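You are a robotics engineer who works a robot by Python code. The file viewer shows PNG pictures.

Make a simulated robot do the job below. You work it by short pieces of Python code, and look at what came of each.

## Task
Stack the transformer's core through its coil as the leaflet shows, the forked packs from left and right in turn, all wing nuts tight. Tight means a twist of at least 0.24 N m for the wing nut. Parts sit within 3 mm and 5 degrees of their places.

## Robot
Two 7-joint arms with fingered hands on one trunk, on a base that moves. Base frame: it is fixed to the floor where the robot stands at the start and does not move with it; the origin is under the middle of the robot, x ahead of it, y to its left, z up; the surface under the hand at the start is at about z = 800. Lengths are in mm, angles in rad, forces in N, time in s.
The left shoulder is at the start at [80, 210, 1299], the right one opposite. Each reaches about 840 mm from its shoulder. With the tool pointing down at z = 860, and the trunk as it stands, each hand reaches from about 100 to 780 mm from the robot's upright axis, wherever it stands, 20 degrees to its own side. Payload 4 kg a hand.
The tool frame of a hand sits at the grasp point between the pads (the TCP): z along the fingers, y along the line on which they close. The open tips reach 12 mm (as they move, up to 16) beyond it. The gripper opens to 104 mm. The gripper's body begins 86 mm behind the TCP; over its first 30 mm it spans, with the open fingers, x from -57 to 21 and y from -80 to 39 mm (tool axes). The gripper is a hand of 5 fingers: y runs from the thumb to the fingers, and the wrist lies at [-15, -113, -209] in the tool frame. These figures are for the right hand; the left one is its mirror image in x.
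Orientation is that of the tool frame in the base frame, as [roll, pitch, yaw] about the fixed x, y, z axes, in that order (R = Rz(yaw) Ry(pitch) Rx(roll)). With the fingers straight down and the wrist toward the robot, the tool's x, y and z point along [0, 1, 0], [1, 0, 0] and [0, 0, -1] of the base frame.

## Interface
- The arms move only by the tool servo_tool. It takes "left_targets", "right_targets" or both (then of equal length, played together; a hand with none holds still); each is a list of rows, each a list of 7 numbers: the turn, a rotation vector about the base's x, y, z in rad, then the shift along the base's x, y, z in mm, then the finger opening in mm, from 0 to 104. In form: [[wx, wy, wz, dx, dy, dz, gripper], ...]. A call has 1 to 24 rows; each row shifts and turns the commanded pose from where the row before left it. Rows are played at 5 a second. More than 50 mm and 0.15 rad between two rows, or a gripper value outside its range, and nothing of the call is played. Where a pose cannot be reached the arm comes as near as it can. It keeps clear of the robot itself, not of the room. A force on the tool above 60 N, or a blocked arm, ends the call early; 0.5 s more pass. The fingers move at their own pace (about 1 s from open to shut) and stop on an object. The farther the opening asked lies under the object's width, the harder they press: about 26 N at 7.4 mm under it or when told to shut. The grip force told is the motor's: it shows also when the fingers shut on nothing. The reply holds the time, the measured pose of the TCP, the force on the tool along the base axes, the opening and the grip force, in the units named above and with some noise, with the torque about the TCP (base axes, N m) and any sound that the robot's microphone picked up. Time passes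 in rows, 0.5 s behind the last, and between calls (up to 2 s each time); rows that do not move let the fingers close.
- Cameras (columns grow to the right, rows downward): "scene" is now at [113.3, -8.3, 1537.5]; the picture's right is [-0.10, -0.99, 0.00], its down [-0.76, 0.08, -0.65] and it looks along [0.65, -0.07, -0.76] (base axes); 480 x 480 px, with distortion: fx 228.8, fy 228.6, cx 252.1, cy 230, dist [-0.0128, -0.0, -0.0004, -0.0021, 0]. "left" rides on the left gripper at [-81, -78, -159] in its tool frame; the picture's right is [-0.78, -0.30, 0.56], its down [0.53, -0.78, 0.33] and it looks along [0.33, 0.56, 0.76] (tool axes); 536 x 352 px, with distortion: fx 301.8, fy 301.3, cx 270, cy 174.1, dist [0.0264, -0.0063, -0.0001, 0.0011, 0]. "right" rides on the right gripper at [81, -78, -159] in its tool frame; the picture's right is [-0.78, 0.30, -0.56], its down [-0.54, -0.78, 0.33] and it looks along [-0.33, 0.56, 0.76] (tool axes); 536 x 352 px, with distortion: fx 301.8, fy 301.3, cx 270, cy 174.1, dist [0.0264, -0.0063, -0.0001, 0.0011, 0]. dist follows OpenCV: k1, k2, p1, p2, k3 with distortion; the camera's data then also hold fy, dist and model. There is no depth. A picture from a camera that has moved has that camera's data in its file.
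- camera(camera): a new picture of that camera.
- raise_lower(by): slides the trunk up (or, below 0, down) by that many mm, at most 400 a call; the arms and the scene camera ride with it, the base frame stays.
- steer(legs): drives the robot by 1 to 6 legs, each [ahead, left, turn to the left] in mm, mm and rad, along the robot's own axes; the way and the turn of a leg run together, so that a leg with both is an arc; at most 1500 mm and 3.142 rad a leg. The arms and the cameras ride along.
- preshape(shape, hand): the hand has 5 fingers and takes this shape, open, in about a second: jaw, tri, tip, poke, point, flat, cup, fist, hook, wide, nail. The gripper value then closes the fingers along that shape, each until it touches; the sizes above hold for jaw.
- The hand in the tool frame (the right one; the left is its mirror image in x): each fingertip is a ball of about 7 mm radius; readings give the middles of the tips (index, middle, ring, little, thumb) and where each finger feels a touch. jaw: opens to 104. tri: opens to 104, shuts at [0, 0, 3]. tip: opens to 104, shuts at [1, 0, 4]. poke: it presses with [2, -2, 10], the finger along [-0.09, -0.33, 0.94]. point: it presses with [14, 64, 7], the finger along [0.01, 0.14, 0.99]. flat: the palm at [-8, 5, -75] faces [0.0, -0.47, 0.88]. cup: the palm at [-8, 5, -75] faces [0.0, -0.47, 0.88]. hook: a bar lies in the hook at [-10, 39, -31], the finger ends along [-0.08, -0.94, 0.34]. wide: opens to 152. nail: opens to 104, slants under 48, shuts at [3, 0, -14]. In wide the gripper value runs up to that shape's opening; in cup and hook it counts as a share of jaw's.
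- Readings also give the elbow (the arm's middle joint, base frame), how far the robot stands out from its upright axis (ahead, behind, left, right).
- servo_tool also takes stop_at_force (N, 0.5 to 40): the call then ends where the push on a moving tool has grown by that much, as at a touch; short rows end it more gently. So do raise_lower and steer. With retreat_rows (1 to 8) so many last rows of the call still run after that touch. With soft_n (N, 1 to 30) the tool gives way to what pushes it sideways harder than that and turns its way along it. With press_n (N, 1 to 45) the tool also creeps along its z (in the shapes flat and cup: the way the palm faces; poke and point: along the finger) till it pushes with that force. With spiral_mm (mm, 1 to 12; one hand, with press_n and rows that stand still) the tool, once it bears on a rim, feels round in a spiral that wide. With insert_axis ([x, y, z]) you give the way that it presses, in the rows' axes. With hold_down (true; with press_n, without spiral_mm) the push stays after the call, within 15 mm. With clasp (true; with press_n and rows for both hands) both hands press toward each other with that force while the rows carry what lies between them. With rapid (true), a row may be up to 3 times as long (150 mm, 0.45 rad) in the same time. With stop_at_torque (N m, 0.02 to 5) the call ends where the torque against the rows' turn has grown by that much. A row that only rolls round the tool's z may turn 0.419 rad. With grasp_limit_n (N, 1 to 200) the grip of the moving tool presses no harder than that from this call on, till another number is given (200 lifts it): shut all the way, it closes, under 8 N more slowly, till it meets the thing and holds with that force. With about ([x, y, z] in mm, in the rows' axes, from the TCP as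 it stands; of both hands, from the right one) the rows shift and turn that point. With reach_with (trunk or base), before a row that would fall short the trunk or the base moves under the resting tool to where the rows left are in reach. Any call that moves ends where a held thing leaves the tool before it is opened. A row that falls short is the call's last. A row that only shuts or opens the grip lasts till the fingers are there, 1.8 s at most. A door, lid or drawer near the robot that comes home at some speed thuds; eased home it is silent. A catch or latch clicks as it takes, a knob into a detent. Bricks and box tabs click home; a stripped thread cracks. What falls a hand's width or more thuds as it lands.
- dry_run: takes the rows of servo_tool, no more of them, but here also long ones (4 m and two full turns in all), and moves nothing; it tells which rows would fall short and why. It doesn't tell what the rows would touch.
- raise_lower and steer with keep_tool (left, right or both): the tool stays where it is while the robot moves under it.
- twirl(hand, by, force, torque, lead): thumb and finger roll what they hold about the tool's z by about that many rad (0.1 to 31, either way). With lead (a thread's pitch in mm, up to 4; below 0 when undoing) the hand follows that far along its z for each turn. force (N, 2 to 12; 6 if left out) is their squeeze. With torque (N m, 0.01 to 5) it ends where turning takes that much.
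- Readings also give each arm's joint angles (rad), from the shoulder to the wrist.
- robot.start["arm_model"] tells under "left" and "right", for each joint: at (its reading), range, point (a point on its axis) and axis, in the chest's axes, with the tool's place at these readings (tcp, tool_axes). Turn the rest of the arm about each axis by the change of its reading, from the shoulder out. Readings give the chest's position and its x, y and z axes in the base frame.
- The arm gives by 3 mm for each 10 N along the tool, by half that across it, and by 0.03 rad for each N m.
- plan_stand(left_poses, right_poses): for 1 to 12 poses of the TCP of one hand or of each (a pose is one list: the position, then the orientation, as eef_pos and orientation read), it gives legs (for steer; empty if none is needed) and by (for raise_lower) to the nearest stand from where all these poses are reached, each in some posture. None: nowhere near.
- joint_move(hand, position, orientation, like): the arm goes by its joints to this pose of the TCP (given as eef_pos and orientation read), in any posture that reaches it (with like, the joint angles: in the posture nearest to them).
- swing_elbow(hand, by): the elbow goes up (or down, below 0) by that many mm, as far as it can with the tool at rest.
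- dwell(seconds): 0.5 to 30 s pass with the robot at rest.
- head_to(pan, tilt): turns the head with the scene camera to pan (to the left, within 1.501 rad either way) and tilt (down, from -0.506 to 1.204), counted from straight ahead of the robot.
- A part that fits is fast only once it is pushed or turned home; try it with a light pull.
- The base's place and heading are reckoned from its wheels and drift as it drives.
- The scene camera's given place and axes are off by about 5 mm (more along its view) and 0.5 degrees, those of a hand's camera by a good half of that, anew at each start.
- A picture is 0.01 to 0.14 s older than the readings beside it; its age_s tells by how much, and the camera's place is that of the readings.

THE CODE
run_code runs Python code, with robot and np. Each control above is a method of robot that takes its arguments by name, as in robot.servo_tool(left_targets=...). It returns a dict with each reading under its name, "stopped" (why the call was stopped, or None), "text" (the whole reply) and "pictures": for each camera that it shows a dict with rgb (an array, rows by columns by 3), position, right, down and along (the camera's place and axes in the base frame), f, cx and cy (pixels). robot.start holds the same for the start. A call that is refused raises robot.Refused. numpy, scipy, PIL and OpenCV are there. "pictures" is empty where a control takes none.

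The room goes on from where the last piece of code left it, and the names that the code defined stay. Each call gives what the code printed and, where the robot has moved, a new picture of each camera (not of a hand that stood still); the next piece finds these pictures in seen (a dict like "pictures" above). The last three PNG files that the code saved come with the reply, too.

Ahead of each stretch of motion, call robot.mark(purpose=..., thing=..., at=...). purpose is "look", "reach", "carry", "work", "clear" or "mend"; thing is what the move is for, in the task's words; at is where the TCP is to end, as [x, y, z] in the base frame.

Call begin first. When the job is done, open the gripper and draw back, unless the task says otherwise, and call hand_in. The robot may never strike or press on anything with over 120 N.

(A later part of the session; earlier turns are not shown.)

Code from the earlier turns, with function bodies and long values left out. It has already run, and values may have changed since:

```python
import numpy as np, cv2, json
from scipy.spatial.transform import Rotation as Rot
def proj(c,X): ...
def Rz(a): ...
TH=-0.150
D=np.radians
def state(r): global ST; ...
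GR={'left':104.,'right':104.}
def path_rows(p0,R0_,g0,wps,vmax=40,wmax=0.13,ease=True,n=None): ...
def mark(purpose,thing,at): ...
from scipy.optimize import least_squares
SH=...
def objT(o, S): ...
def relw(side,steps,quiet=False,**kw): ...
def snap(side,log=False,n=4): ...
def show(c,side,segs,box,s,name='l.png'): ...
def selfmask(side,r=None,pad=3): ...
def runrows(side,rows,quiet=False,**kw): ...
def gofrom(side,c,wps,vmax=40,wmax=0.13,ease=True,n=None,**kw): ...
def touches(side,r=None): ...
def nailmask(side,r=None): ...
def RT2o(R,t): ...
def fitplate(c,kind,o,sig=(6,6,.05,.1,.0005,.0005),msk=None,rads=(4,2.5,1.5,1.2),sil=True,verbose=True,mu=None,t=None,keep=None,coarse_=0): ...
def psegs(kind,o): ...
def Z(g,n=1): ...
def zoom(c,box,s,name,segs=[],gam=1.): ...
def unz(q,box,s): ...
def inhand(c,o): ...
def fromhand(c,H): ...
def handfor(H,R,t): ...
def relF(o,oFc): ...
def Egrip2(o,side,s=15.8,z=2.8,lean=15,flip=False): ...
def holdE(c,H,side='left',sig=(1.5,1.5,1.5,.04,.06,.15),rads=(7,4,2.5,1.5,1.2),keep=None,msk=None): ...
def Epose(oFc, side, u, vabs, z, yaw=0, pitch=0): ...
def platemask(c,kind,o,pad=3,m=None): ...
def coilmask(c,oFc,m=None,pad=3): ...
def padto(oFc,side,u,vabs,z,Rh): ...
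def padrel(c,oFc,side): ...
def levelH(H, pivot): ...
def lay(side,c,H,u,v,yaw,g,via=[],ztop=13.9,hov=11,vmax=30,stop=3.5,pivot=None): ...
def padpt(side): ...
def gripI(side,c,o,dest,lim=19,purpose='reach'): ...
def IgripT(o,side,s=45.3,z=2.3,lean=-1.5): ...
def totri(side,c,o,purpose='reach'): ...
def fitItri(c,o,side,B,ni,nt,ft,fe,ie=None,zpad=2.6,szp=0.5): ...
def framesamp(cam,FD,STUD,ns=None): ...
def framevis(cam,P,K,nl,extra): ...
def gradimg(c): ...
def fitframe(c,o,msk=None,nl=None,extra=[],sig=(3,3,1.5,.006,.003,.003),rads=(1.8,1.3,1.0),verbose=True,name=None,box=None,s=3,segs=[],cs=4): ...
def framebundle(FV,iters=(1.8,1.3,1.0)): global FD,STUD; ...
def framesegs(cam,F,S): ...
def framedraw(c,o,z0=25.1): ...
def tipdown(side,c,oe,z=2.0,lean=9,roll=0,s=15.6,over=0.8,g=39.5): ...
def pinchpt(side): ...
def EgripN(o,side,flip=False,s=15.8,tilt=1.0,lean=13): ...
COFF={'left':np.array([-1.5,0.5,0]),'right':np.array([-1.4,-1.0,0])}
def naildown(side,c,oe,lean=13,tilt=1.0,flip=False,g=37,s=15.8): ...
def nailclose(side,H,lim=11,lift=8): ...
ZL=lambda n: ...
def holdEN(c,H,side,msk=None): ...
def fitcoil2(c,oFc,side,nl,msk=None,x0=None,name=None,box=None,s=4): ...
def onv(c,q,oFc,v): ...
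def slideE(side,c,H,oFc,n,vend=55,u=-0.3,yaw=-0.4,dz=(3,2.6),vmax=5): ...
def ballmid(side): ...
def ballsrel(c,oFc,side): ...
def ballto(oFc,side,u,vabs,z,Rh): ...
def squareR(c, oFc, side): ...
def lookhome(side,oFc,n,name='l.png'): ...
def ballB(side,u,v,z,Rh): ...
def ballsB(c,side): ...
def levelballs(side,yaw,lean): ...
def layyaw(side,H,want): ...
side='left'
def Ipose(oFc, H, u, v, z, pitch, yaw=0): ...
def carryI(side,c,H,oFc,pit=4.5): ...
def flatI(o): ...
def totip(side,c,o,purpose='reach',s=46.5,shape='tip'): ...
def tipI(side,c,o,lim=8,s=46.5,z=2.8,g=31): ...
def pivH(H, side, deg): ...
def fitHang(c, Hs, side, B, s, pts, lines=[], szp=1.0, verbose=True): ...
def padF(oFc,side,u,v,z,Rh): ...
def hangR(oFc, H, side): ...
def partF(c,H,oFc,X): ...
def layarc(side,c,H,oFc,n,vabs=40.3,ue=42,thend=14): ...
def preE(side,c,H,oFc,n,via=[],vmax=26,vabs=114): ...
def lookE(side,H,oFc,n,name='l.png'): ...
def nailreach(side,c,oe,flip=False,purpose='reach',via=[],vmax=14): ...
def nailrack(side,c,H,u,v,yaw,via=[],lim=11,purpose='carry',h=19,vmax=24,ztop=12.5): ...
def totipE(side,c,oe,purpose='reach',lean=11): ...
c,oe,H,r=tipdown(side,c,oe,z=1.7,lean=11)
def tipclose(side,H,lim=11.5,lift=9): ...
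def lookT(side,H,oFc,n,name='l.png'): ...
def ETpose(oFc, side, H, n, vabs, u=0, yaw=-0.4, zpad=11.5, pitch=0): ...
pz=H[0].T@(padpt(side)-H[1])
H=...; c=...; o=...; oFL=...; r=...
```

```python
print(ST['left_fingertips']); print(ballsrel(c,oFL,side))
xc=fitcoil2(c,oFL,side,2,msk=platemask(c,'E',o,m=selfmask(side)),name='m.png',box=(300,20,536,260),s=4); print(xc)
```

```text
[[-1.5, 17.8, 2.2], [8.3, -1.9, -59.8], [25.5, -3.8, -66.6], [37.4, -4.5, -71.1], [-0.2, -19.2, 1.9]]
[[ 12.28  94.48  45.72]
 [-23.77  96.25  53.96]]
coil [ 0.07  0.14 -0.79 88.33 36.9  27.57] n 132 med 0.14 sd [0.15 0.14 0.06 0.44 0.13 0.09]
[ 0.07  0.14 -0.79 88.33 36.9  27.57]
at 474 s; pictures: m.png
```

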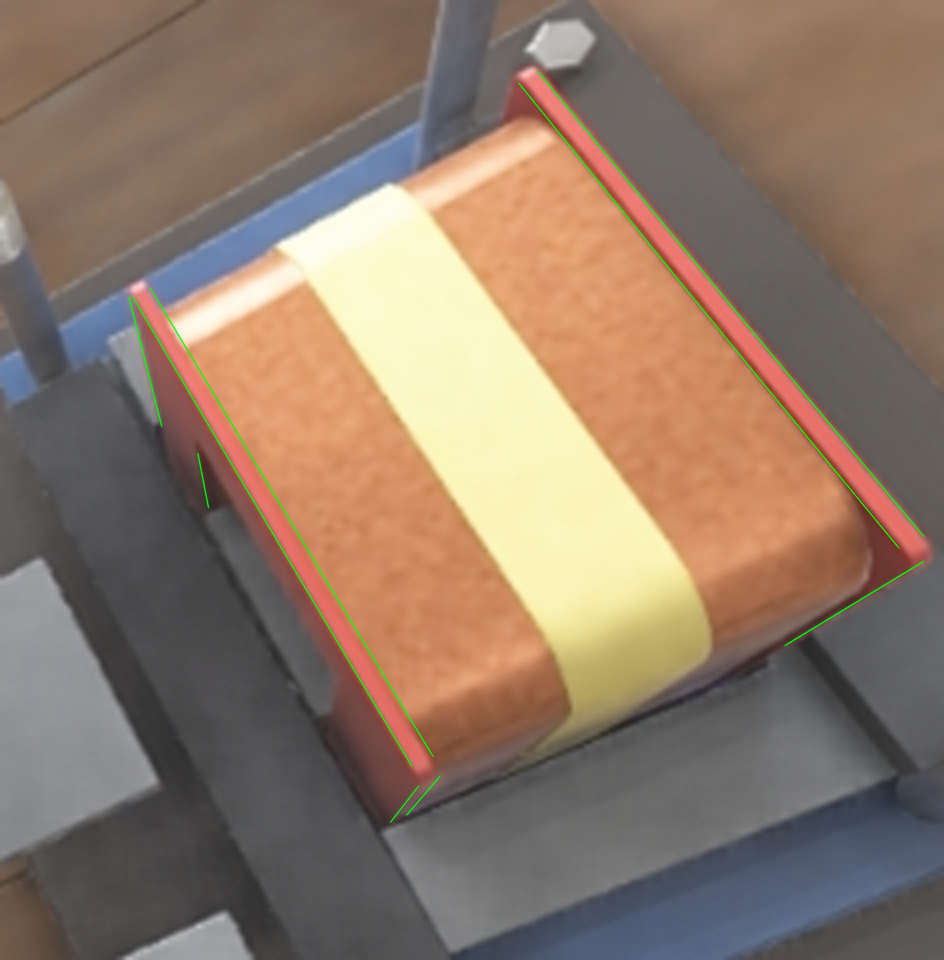

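```python
COIL=[0.07,0.0,-1.0]
p1,R=handfor(H,*Epose(oFL,side,0,104,59.6,-0.4,0.7)); p2,_=handfor(H,*Epose(oFL,side,0,55.5,59.6,-0.4,0.7))
mark('carry','forked pack',p2)
r=gofrom(side,c,[(p1,R,0),(p2,R,0)],vmax=5,stop_at_force=2.5); touches(side,r)
c,o,H,oFL=lookT(side,H,oFL,2); print(ballsrel(c,oFL,side))
```

```text
left p [709.9 -95.2 853. ] bench [ -3.59  49.82 853.  ] yaw -0.27 zaxis [-0.26 -0.15 -0.95] F [-0.2, 0.1, -1.7] M [-0.02, 0.0, 0.01] w 24.9 gf 11.5
t 477.8 stopped: stopped in row 13 (left hand): the force on the tool changed by as much as was asked; the commanded pose now lies on the row's line, as far along as the tool got ['left_touch: [[-1.4, 22.6, -11.4], -, -, -, [-1.3, -14.7, -3.5]]', "left joints allow a turn about the tool's z of: [3.84, -1.92]", 'stops so far: 1', "stopped in row 13 (left hand): the force on the tool changed by as much as was asked; the commanded pose now lies on the row's line, as far along as the tool got"]
  touch 0 [-1.4, 22.6, -11.4] bench [ 21.09  50.54 858.75]
  touch 4 [-1.3, -14.7, -3.5] bench [-16.99  49.29 860.08]
frame [ 0.18  5.45 -1.52] [ 0.5  -0.01 -0.04] n 204 / 233 med 0.13 sd [0.04 0.07 0.19]
fit E [ 0.37 63.   58.82] [-89.07  -0.01   0.02] n 62 med 0.11 bias -0.03 sd [0.07 0.17 0.35] [0.09 0.49 0.65]
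pinch in E [15.53 -5.75 -9.4 ] lean 10.9
rel [  0.74  57.53  60.35 -89.57   0.03  -0.05] pad [-4.9  41.96 50.95]
[[ 11.79  41.98  46.8 ]
 [-21.25  41.94  56.08]]
at 478 s; pictures: scene, left, l.png
```

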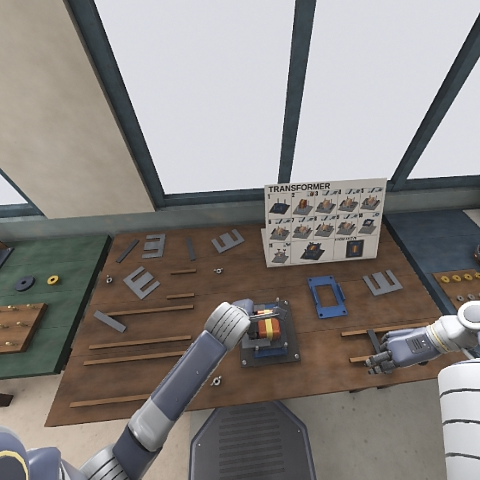

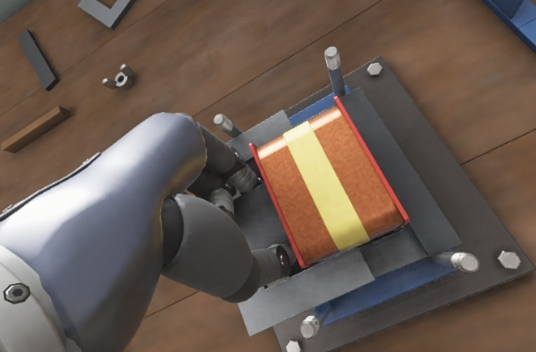

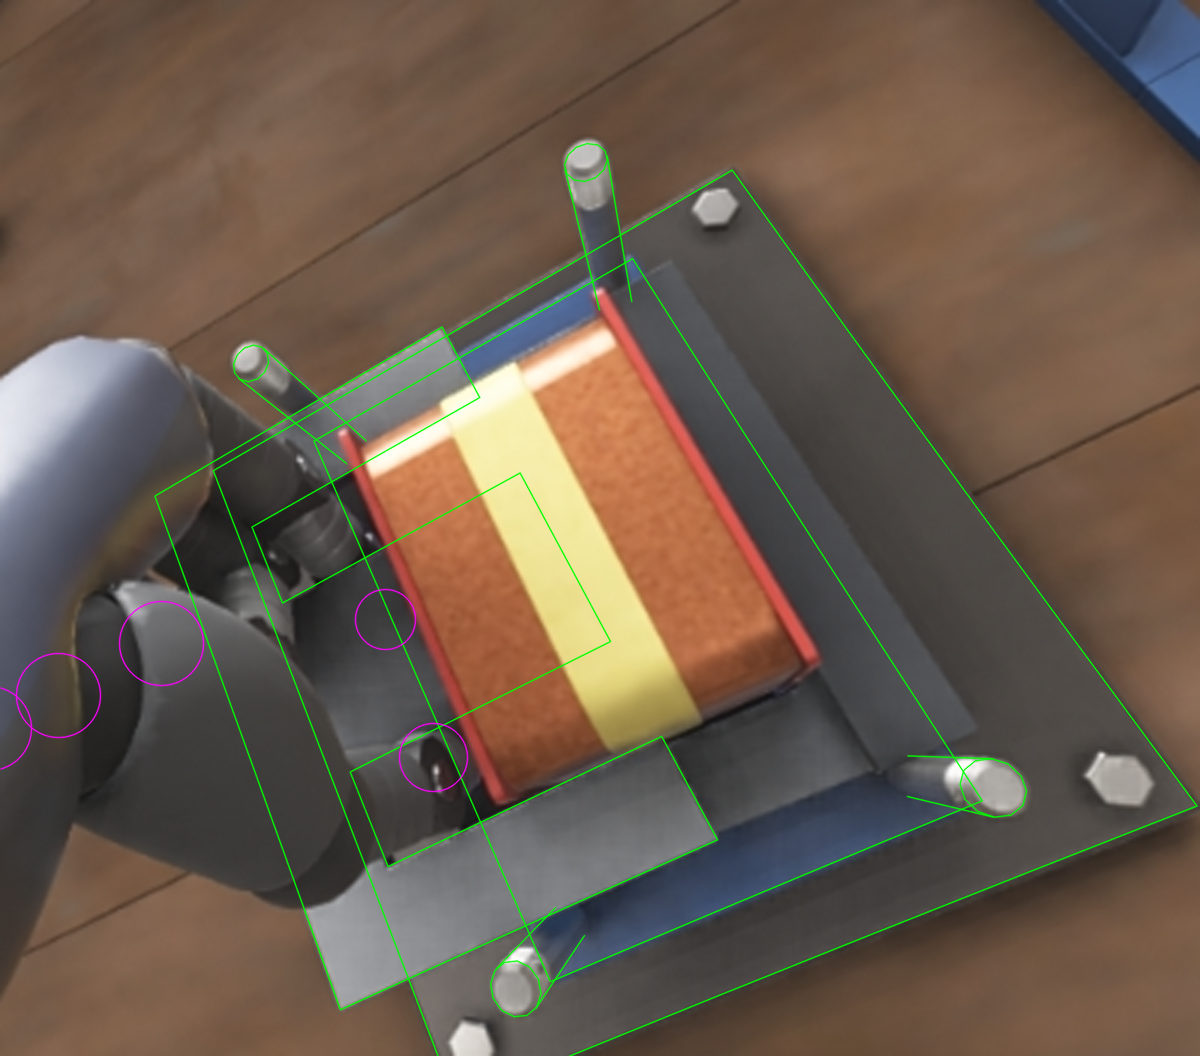

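```python
Re,te=Epose(oFL,side,0,57,ZL(3))
_,Rl=Egrip2(RT2o(Re,te),side,lean=11)
pe=padto(oFL,side,0,41.0,ZL(3)+11.0,Rl)
rows=path_rows(c['hp'],c['hR'],0,[(pe,Rl,0)],n=5,ease=False)
for row,g_ in zip(rows,(26,29.5,33,36.5,39.5)): row[6]=g_
r=runrows(side,rows); touches(side,r)
c=snap(side); o=fitplate(c,'E',RT2o(Re,te),sig=(2,3,2,.04,.04,.04),msk=coilmask(c,oFL,selfmask(side)),coarse_=3); print(relF(o,oFL),ballsrel(c,oFL,side))
show(c,side,psegs('E',o)+framedraw(c,oFL),(136,0,536,352),3)
```

```text
left p [711.2 -96.9 848.5] bench [ -2.05  48.34 848.5 ] yaw 0.1 zaxis [-0.03 -0.19 -0.98] F [-3.6, -0.8, -0.7] M [0.06, 0.03, 0.04] w 37.6 gf 0.2
t 481.6 stopped: None ['left_touch: [[-1.2, 40.5, -12.3], -, -, -, [0.9, -33.9, -3.5]]', "left joints allow a turn about the tool's z of: [4.363, -1.222]", 'stops so far: 1']
  touch 0 [-1.2, 40.5, -12.3] bench [ 38.42  49.64 860.9 ]
  touch 4 [0.9, -33.9, -3.5] bench [-35.96  49.85 851.67]
fit E [ 5.03 65.48 37.46] [-90.03   6.37  -0.21] n 41 med 0.1 bias -0.08 sd [0.27 0.49 0.98] [0.23 0.65 1.89]
[  5.4   59.99  38.99 -90.54  -0.2    6.33] [[ 24.07  40.61  48.16]
 [-23.74  39.56  49.26]]
at 482 s; pictures: scene, left, l.png
```

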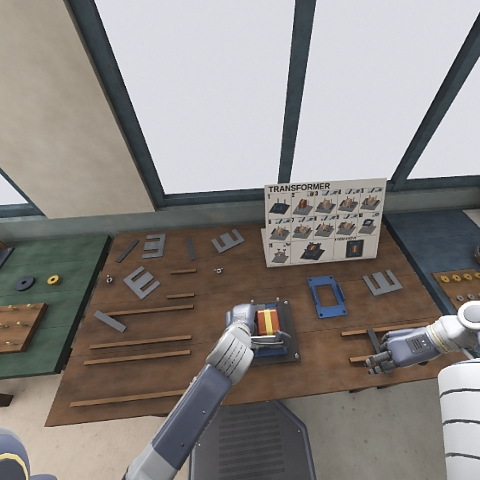

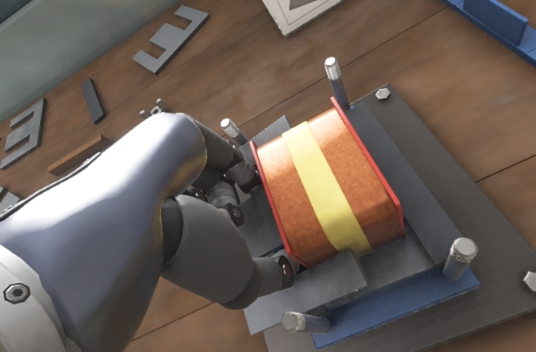

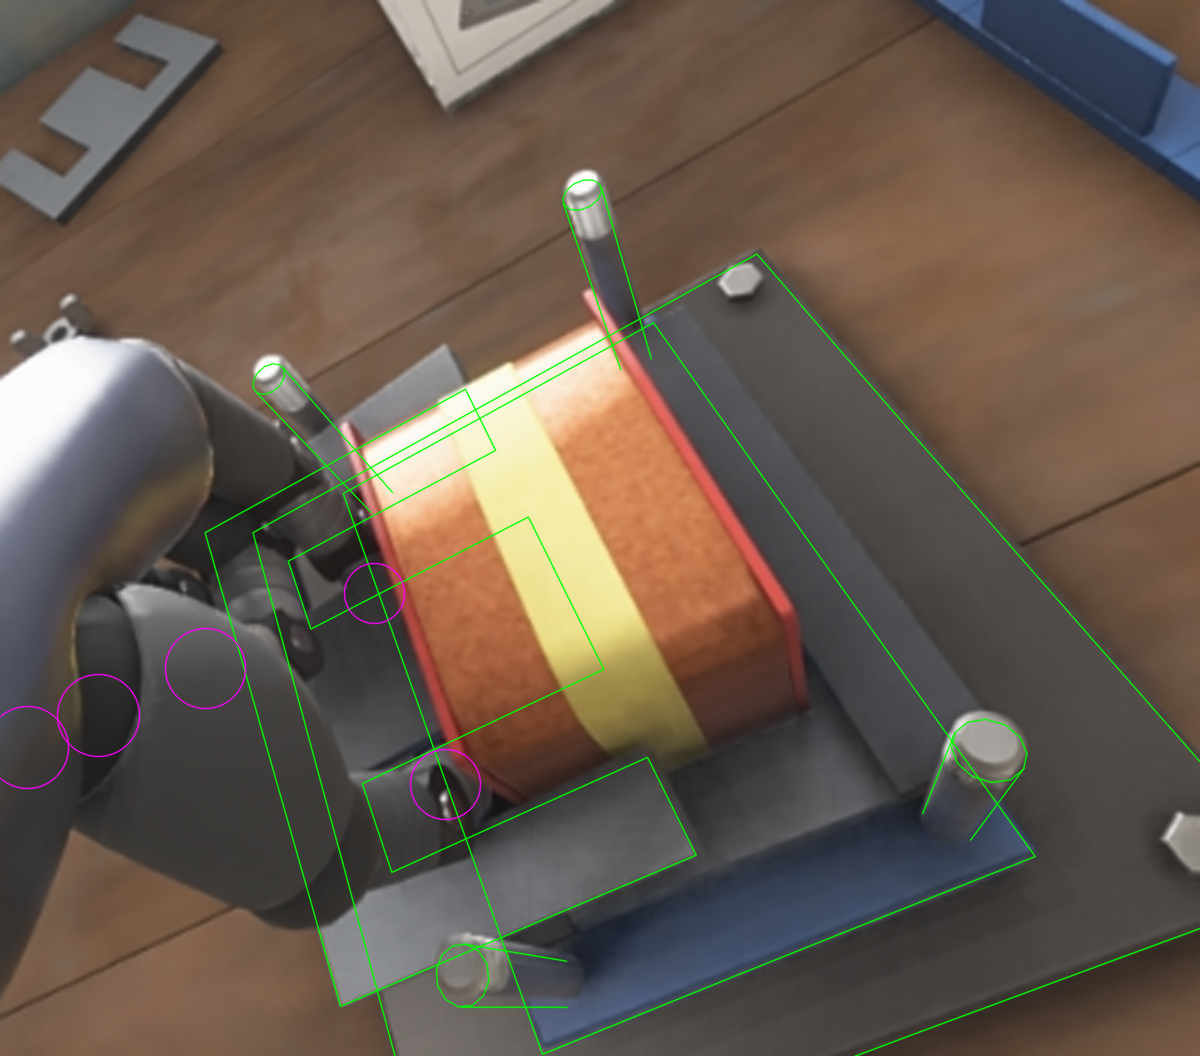

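```python
oFL=fitframe(c,oFL,platemask(c,'E',RT2o(*Epose(oFL,side,0,57,50)),m=selfmask(side)),nl=2)
Bx=(136,0,536,352)
def fitE_pts(c,o,pts,sig=(5,5,10,.1,.3,.3)):
    o=np.array(o,float)
    def res(x):
        R,t=objT(x,SH); return np.r_[np.concatenate([(proj(c,R@np.array(X,float)+t)-q)/.4 for X,q in pts]),(x-o)/np.array(sig)]
    sol=least_squares(res,o,x_scale=[1,1,1,.01,.01,.01]); print('res',np.round(sol.fun[:-6]*.4,1)); return sol.x
o=fitE_pts(c,RT2o(*Epose(oFL,side,0,57,50)),[((57.15,-38.1,6),unz((648,757),Bx,3)),((57.15,-57.15,6),unz((697,855),Bx,3)),((-19,-57.15,6),unz((342,1005),Bx,3)),((57.15,57.15,6),unz((447,346),Bx,3))])
o=fitplate(c,'E',o,sig=(1,1,1,.02,.03,.03),msk=coilmask(c,oFL,selfmask(side)),rads=(2.5,1.5,1.2))
print(relF(o,oFL),ballsrel(c,oFL,side),ST['left_fingertips'])
Hc=inhand(c,o); print([partF(c,Hc,oFL,X) for X in ((16,-57,0),(16,-38,0),(16,-19,0),(16,19,0),(16,38,0),(16,57,0))])
zoom(c,(180,90,400,352),4,'l.png',psegs('E',o),gam=0.6)
```

```text
frame [ 1.49  4.69 -1.97] [ 0.3   0.07 -0.14] n 172 / 187 med 0.17 sd [0.06 0.1  0.35]
res [ 0.5  0.4  0.1 -0.3 -0.3 -0.3 -0.3  0.2]
fit E [ 3.7  65.17 48.52] [-90.29  21.     4.75] n 35 med 0.11 bias -0.07 sd [0.22 0.22 0.65] [0.15 1.08 1.13]
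[  2.64  60.53  50.4  -89.74   4.57  20.91] [[ 22.71  41.53  48.51]
 [-25.1   40.31  49.68]] [[0.3, 23.9, 2.7], [9.2, -3.8, -49.4], [25.2, -6.4, -59.3], [36.5, -7.4, -64.6], [-1.4, -23.9, 1.8]]
[array([-50.54,  45.96,  28.85]), array([-32.79,  45.5 ,  35.61]), array([-15.03,  45.04,  42.37]), array([20.47, 44.12, 55.89]), array([38.22, 43.66, 62.65]), array([55.97, 43.2 , 69.41])]
at 482 s; pictures: l.png
```

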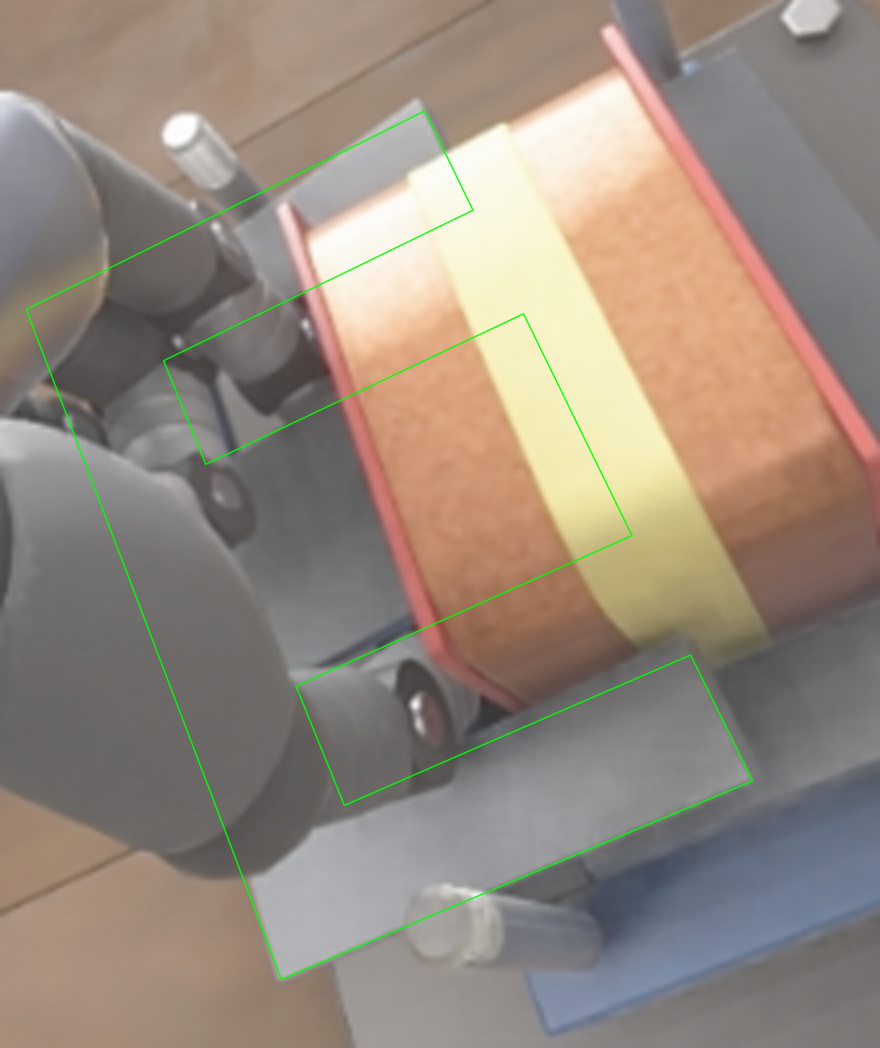

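```python
Bz=(180,90,400,352)
o=fitE_pts(c,RT2o(*Epose(oFL,side,0,57,50)),[((57.15,-38.1,6),unz((686,638),Bz,4)),((57.15,-57.15,6),unz((753,778),Bz,4)),((-19,-57.15,6),unz((281,978),Bz,4)),((57.15,57.15,6),unz((419,99),Bz,4))])
o=fitplate(c,'E',o,sig=(1,1,1,.02,.03,.03),msk=coilmask(c,oFL,selfmask(side)),rads=(2.5,1.5,1.2))
print(relF(o,oFL))
Hc=inhand(c,o); print([partF(c,Hc,oFL,X) for X in ((16,-57,0),(16,-38,0),(16,-19,0),(16,19,0),(16,38,0),(16,57,0),(57,-57,0),(57,19,6))])
zoom(c,Bz,4,'l.png',psegs('E',o),gam=0.6)
```

```text
res [-0.4 -0.2  0.5  0.2 -0.1 -0.2 -0.1  0.1]
fit E [ 3.98 61.99 45.32] [-91.31   6.78  -9.95] n 41 med 0.13 bias 0.07 sd [0.22 0.35 0.75] [0.14 0.44 0.73]
[  2.91  57.35  47.21 -92.18 -10.01   6.71]
[array([-54.31,  42.6 ,  43.43]), array([-35.43,  42.27,  45.62]), array([-16.56,  41.94,  47.8 ]), array([21.18, 41.27, 52.18]), array([40.05, 40.94, 54.37]), array([58.92, 40.61, 56.55]), array([-55.84,   2.25,  50.56]), array([18.98,  1.99, 65.17])]
at 482 s; pictures: l.png
```

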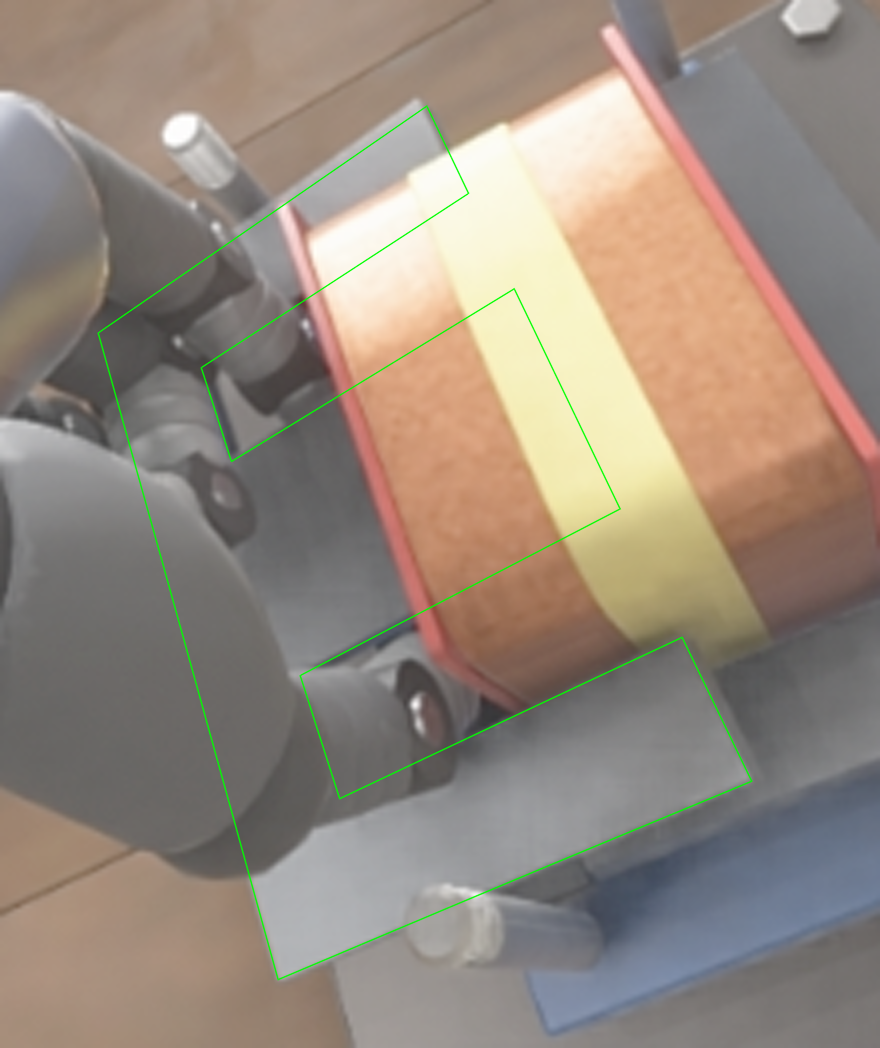

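```python
mark('mend','forked pack',c['hp'])
d=Rz(TH)@np.array([-0.8,0,0])
r=runrows(side,[[0,0,0,*map(float,d),35.5],[0,0,0,0,0,0,35.5]]); touches(side,r); print(r['left_fingertips'])
c=snap(side); zoom(c,Bz,4,'m.png',psegs('E',o),gam=0.6)
r=runrows(side,Z(39.5,3),soft_n=1); touches(side,r); print(r['left_fingertips'])
c=snap(side); zoom(c,Bz,4,'l.png',psegs('E',RT2o(*Epose(oFL,side,0,57.5,ZL(3)))),gam=0.6); print(ballsrel(c,oFL,side))
```

```text
left p [711.9 -97.6 851.2] bench [ -1.25  47.75 851.2 ] yaw 0.1 zaxis [-0.03 -0.19 -0.98] F [0.5, -1.8, 2.4] M [0.02, 0.15, 0.01] w 32.6 gf 0.2
t 483.1 stopped: stopped in row 2 (left hand): the held thing left the tool; the commanded pose is now the measured one ['left_touch: [[1.1, 23.6, 2.5], -, -, -, [5.6, -28.9, 10.4]]', "left joints allow a turn about the tool's z of: [4.538, -1.222]", 'stops so far: 1', 'stopped in row 2 (left hand): the held thing left the tool; the commanded pose is now the measured one']
  touch 0 [1.1, 23.6, 2.5] bench [ 22.36  48.38 848.59]
  touch 4 [5.6, -28.9, 10.4] bench [-30.13  51.16 839.83]
[[0.3, 25.9, 4.6], [9.8, -4.0, -47.4], [24.4, -6.8, -56.4], [36.1, -8.9, -61.7], [-0.1, -25.7, 3.1]]
left p [711.8 -95.7 849.9] bench [ -1.63  49.61 849.9 ] yaw 0.08 zaxis [-0.03 -0.19 -0.98] F [-0.7, 0.3, 0.0] M [-0.02, 0.1, 0.07] w 38.8 gf 0.0
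t 485.0 stopped: None ['left_mean force: [0.31, -0.35, 0.58]', 'left_touch: [[-0.8, 39.7, -10.1], -, -, -, [2.3, -31.2, 4.7]]', 'right_mean force: [0.05, 0.08, -0.05]', "left joints allow a turn about the tool's z of: [4.363, -1.222]", 'stops so far: 1']
  touch 0 [-0.8, 39.7, -10.1] bench [ 38.06  50.84 859.99]
  touch 4 [2.3, -31.2, 4.7] bench [-32.83  50.92 844.83]
[[-0.8, 25.0, 4.1], [8.6, -3.7, -47.7], [24.4, -6.8, -56.4], [36.1, -8.9, -61.7], [-0.1, -25.7, 3.1]]
[[ 22.14  40.46  47.94]
 [-28.56  41.48  49.  ]]
at 485 s; pictures: scene, m.png, l.png
```

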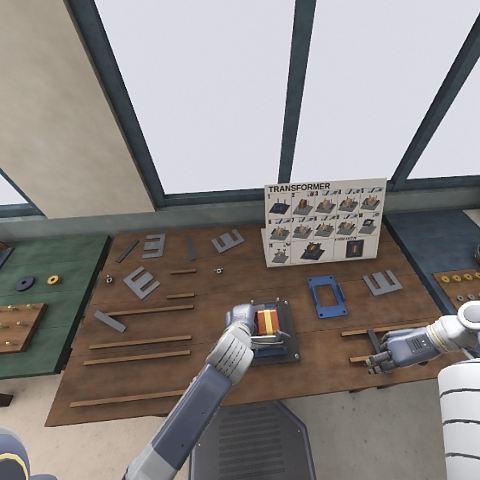

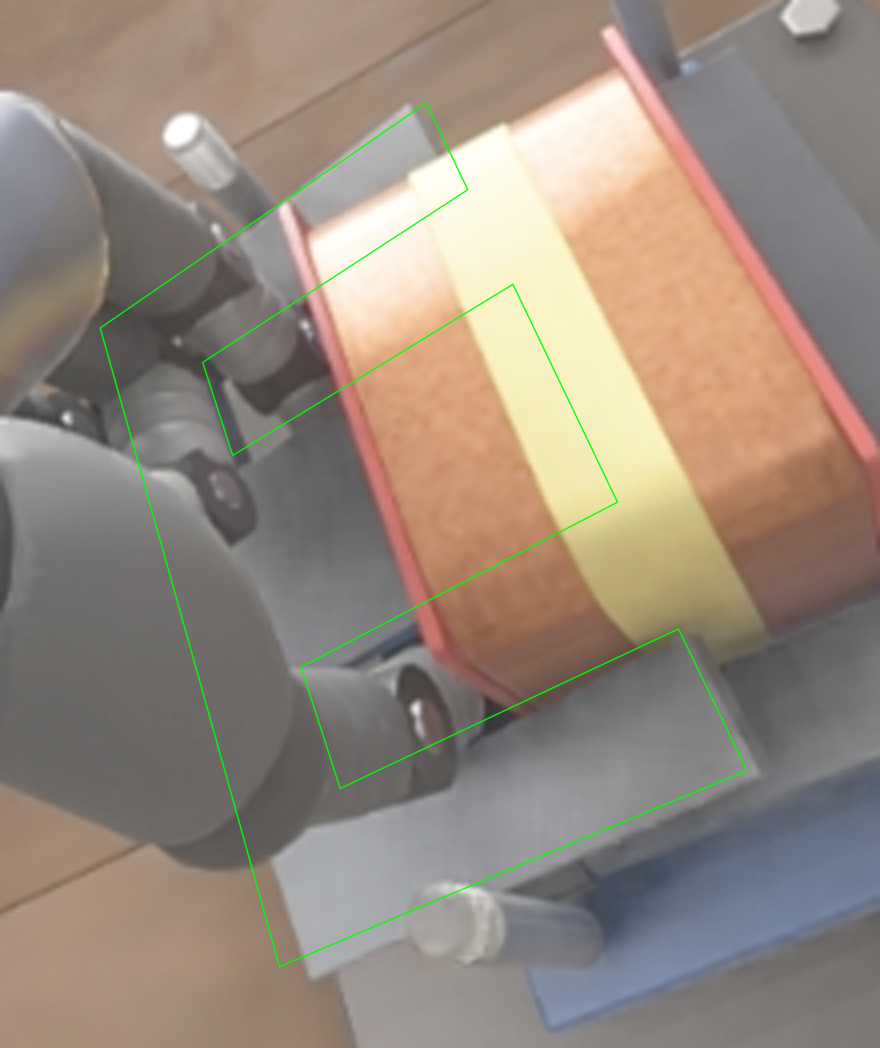

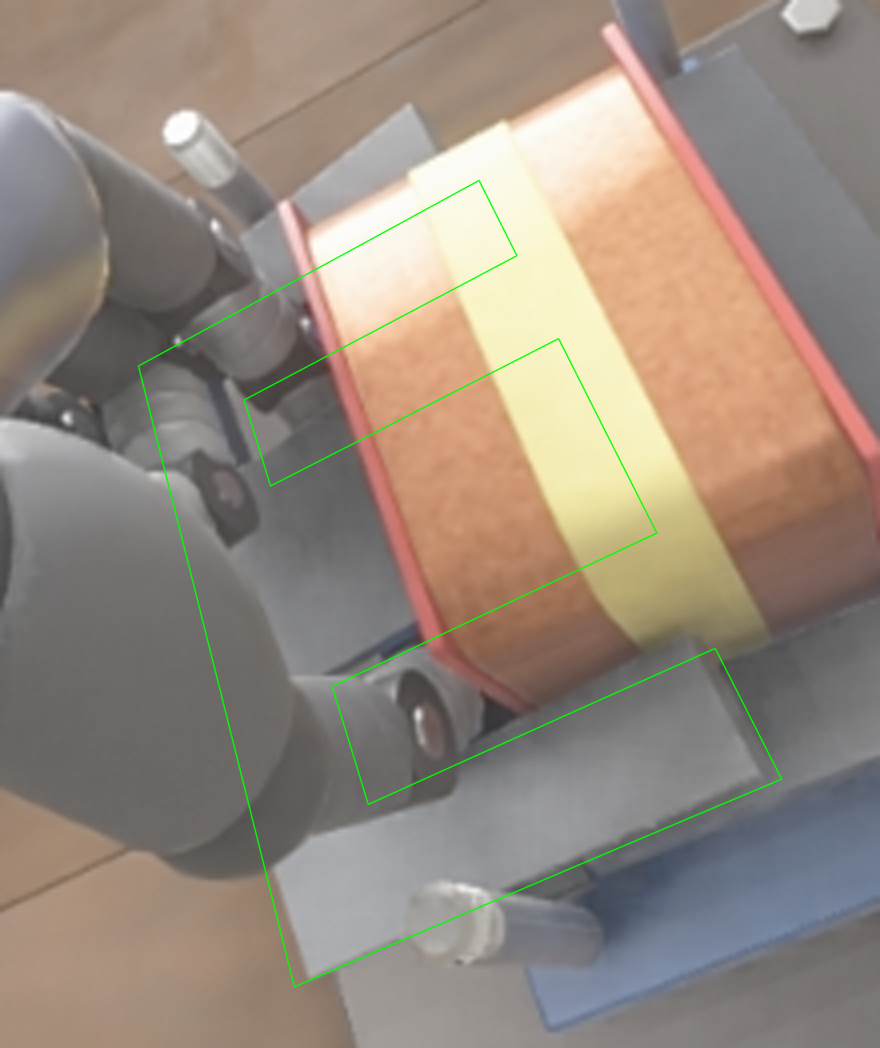

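```python
oFL=fitframe(c,oFL,platemask(c,'E',RT2o(*Epose(oFL,side,0,57,50)),m=selfmask(side)),nl=2)
o=fitE_pts(c,RT2o(*Epose(oFL,side,0,57,47)),[((57.15,-38.1,6),unz((690,636),Bz,4)),((57.15,-57.15,6),unz((760,775),Bz,4)),((-19,-57.15,6),unz((309,974),Bz,4)),((57.15,57.15,6),unz((411,103),Bz,4)),((0,19.05,6),unz((246,467),Bz,4))])
print(relF(o,oFL))
o=fitplate(c,'E',o,sig=(1,1,1,.02,.03,.03),msk=coilmask(c,oFL,selfmask(side)),rads=(1.5,1.2))
print(relF(o,oFL),ballsrel(c,oFL,side))
Hc=inhand(c,o); print([partF(c,Hc,oFL,X) for X in ((16,-57,0),(16,-38,6),(16,-19,0),(16,19,0),(16,38,6),(16,57,0),(57,-57,0),(57,19,6),(8,-57,0))])
zoom(c,Bz,4,'l.png',psegs('E',o),gam=0.6)
cr=snap('right'); zoom(cr,(340,20,500,140),7,'m.png',[],gam=0.7)
```

```text
frame [ 0.25  4.65 -1.42] [ 0.37  0.06 -0.14] n 177 / 197 med 0.19 sd [0.06 0.08 0.26]
res [-0.7 -0.5  0.1  0.3  0.7  0.1  1.  -0.1 -1.   0.2]
[  2.6   56.55  43.44 -91.69 -14.18   8.34]
fit E [ 2.04 61.64 42.96] [-89.94   8.5  -13.16] n 44 med 0.07 bias 0.0 sd [0.2  0.29 0.63] [0.1  0.36 0.57]
[  2.26  57.03  44.32 -91.27 -13.18   8.52] [[ 23.42  40.46  47.4 ]
 [-27.27  41.54  48.46]]
[array([-54.48,  40.78,  39.75]), array([-36.54,  42.38,  48.26]), array([-16.88,  41.23,  45.23]), array([20.72, 41.68, 50.71]), array([38.66, 43.27, 59.22]), array([58.32, 42.13, 56.19]), array([-55.37,   0.87,  49.09]), array([18.97,  3.14, 65.83]), array([-54.31,  48.57,  37.92])]
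at 488 s; pictures: l.png, m.png
```

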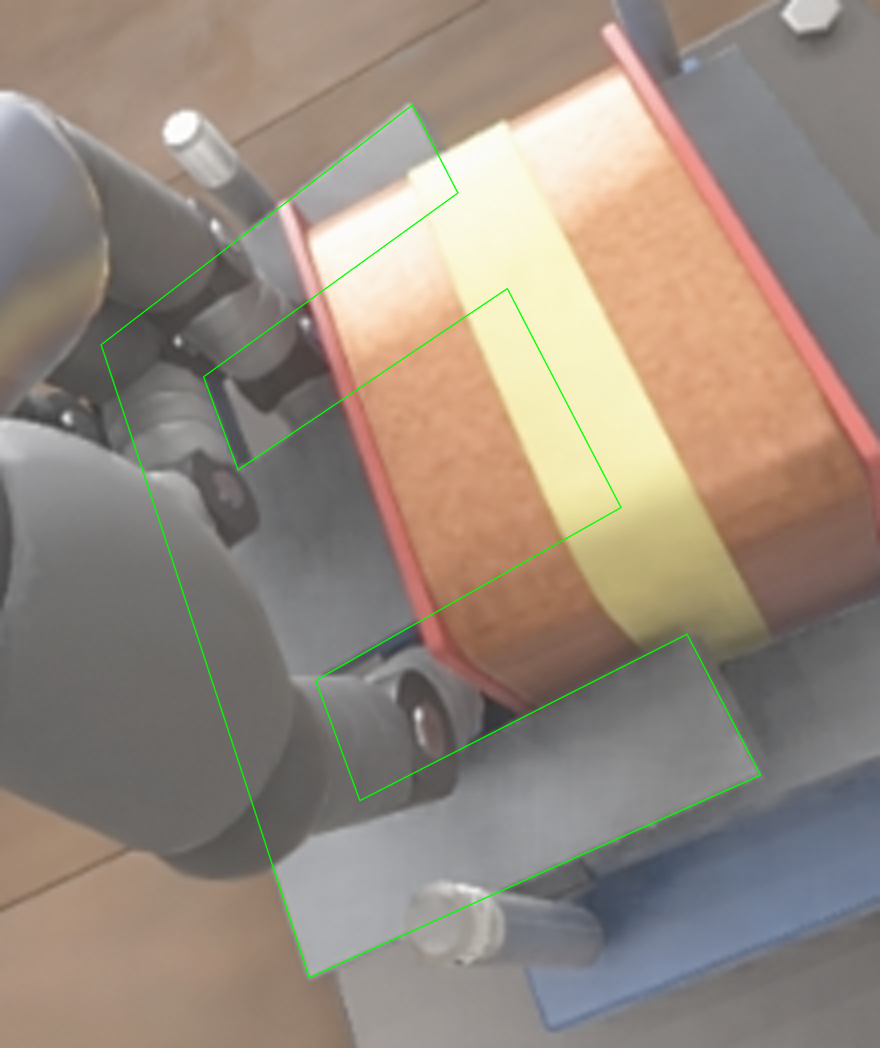

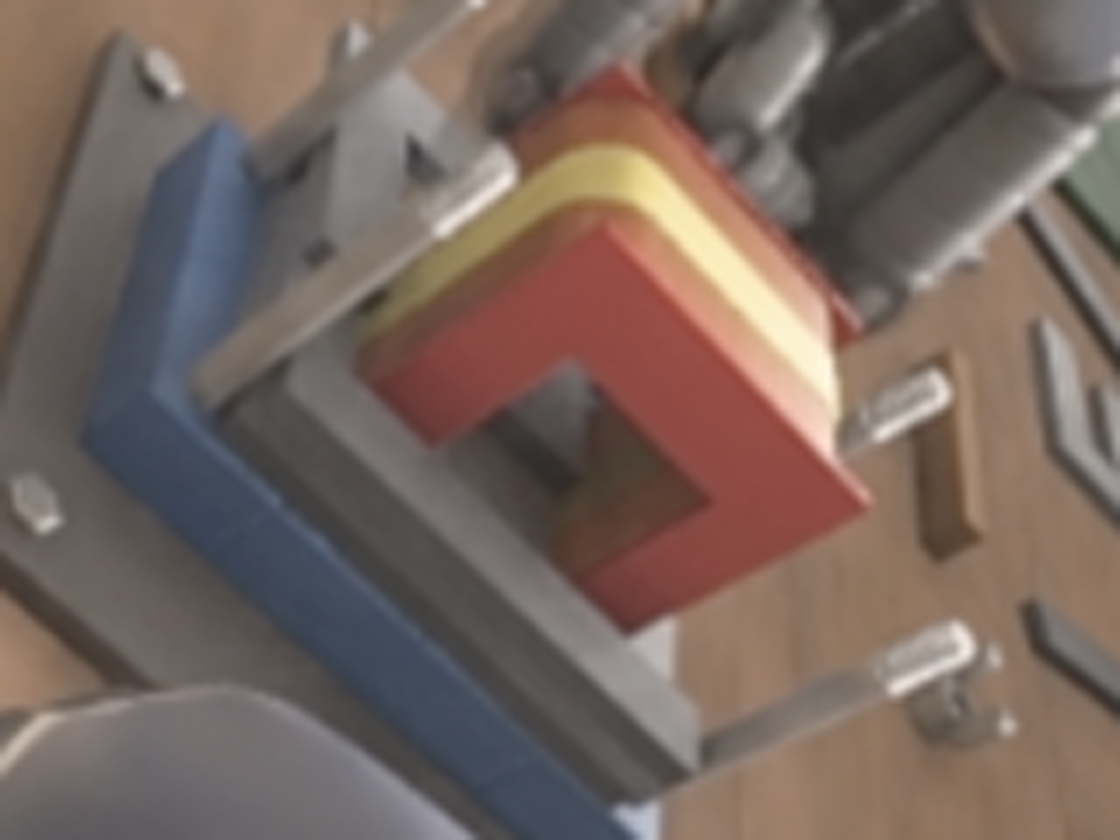

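```python
RF,tF=objT(oFL,SH); T=np.array(ST['left_fingertips']); pvw=c['hp']+c['hR']@(T[4]+COFF[side])
def rollabout(c,pvw,ax,deg,shift):
    Q=Rot.from_rotvec(ax*D(deg)).as_matrix(); return Q@(c['hp']-pvw)+pvw+shift,Q@c['hR']
p1,R1_=rollabout(c,pvw,RF[:,1],-8,RF@np.array([0.8,-3,1.0])); print(Rz(-TH)@R1_[:,2])
r=gofrom(side,c,[(p1,R1_,38.5)],n=5,stop_at_force=6); touches(side,r)
c=snap(side); zoom(c,Bz,4,'l.png',psegs('E',RT2o(*Epose(oFL,side,0,55,ZL(3)))),gam=0.6); print(ballsrel(c,oFL,side))
```

```text
[ 0.14 -0.19 -0.97]
left p [ 711.4 -100.   854.3] bench [ -1.39  45.3  854.3 ] yaw -0.03 zaxis [ 0.11 -0.21 -0.97] F [-0.1, 0.7, 0.9] M [-0.01, 0.0, 0.01] w 39.3 gf 0.1
t 491.1 stopped: None ['left_touch: [-, -, -, -, [6.0, -29.3, 12.5]]', "left joints allow a turn about the tool's z of: [5.585, -3.142]", 'stops so far: 1']
  touch 4 [6.0, -29.3, 12.5] bench [-28.46  48.78 836.81]
[[ 28.18  40.23  55.31]
 [-26.08  40.49  49.08]]
at 491 s; pictures: scene, left, l.png
```

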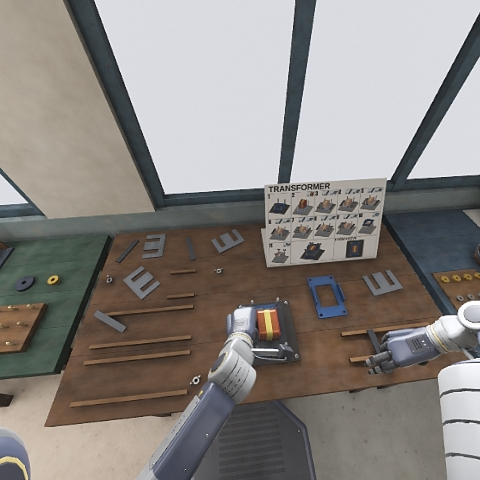

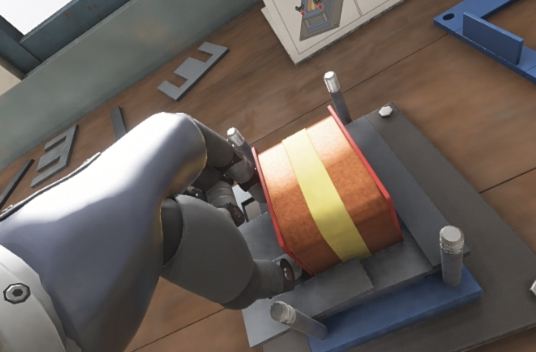

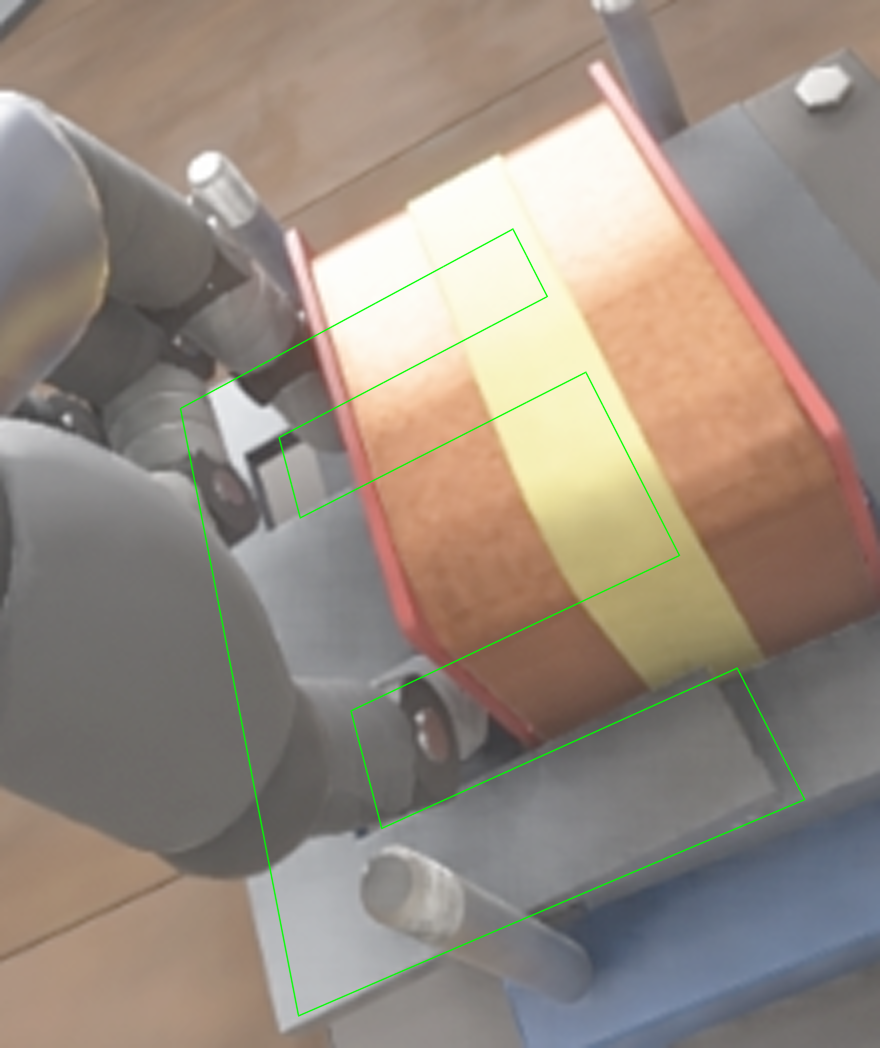

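```python
def behind(side,c,oFc,n,vorig,lean=11,g=None,Rh=None,up=13):
    g=GR[side] if g is None else g
    Re,te=Epose(oFc,side,0,57,ZL(n))
    if Rh is None: _,Rh=Egrip2(RT2o(Re,te),side,lean=lean)
    m=ballsrel(c,oFc,side).mean(0); zt=ZL(n)+6+11.5+4; vb=vorig+19+13
    wps=[(c['hp']+[0,0,up*0.7],c['hR'],GR[side]),(ballto(oFc,side,0,abs(m[1])+4,max(zt,m[2]+up*0.8),Rh),Rh,g),(ballto(oFc,side,0,vb-4,zt,Rh),Rh,g),(ballto(oFc,side,0,vb+1,zt-7,Rh),Rh,g),(ballto(oFc,side,0,vb,ZL(n)+1,Rh),Rh,g)]
    mark('work','forked pack',ballto(oFc,side,0,53.5,ZL(n)+1,Rh))
    r=gofrom(side,c,wps,vmax=14)
    c=snap(side); o=RT2o(*Epose(oFc,side,0,vorig,ZL(n)))
    o=fitplate(c,'E',o,sig=(1.5,3,1.2,.03,.03,.03),msk=coilmask(c,oFc,nailmask(side)),coarse_=3)
    oFc=fitframe(c,oFc,platemask(c,'E',o,m=nailmask(side)),nl=n); print('rel',relF(o,oFc)); print(ballsrel(c,oFc,side))
    show(c,side,psegs('E',o)+framedraw(c,oFc),(0,0,400,352) if side=='right' else (136,0,536,352),3)
    return c,o,oFc
c,o,oFL=behind(side,c,oFL,3,60.5)
```

```text
left p [718.8 -48.6 839.5] bench [ -1.75  97.23 839.5 ] yaw 0.58 zaxis [-0.03 -0.19 -0.98] F [-0.3, 0.9, 0.1] M [0.01, 0.02, 0.0] w 39.3 gf 0.1
t 493.5 stopped: None ["left joints allow a turn about the tool's z of: [4.538, -2.443]", 'stops so far: 1']
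fit E [-0.97 63.5  36.69] [-86.93   0.27   0.05] n 143 med 0.07 bias 0.02 sd [0.07 0.04 0.21] [0.06 0.13 0.4 ]
frame [ 1.34  4.61 -0.78] [ 0.33 -0.12 -0.23] n 119 / 132 med 0.15 sd [0.06 0.13 0.38]
rel [ -1.82  58.82  37.6  -87.26   0.18   0.04]
[[ 26.25  90.96  36.44]
 [-28.34  90.58  38.05]]
at 494 s; pictures: scene, left, l.png
```

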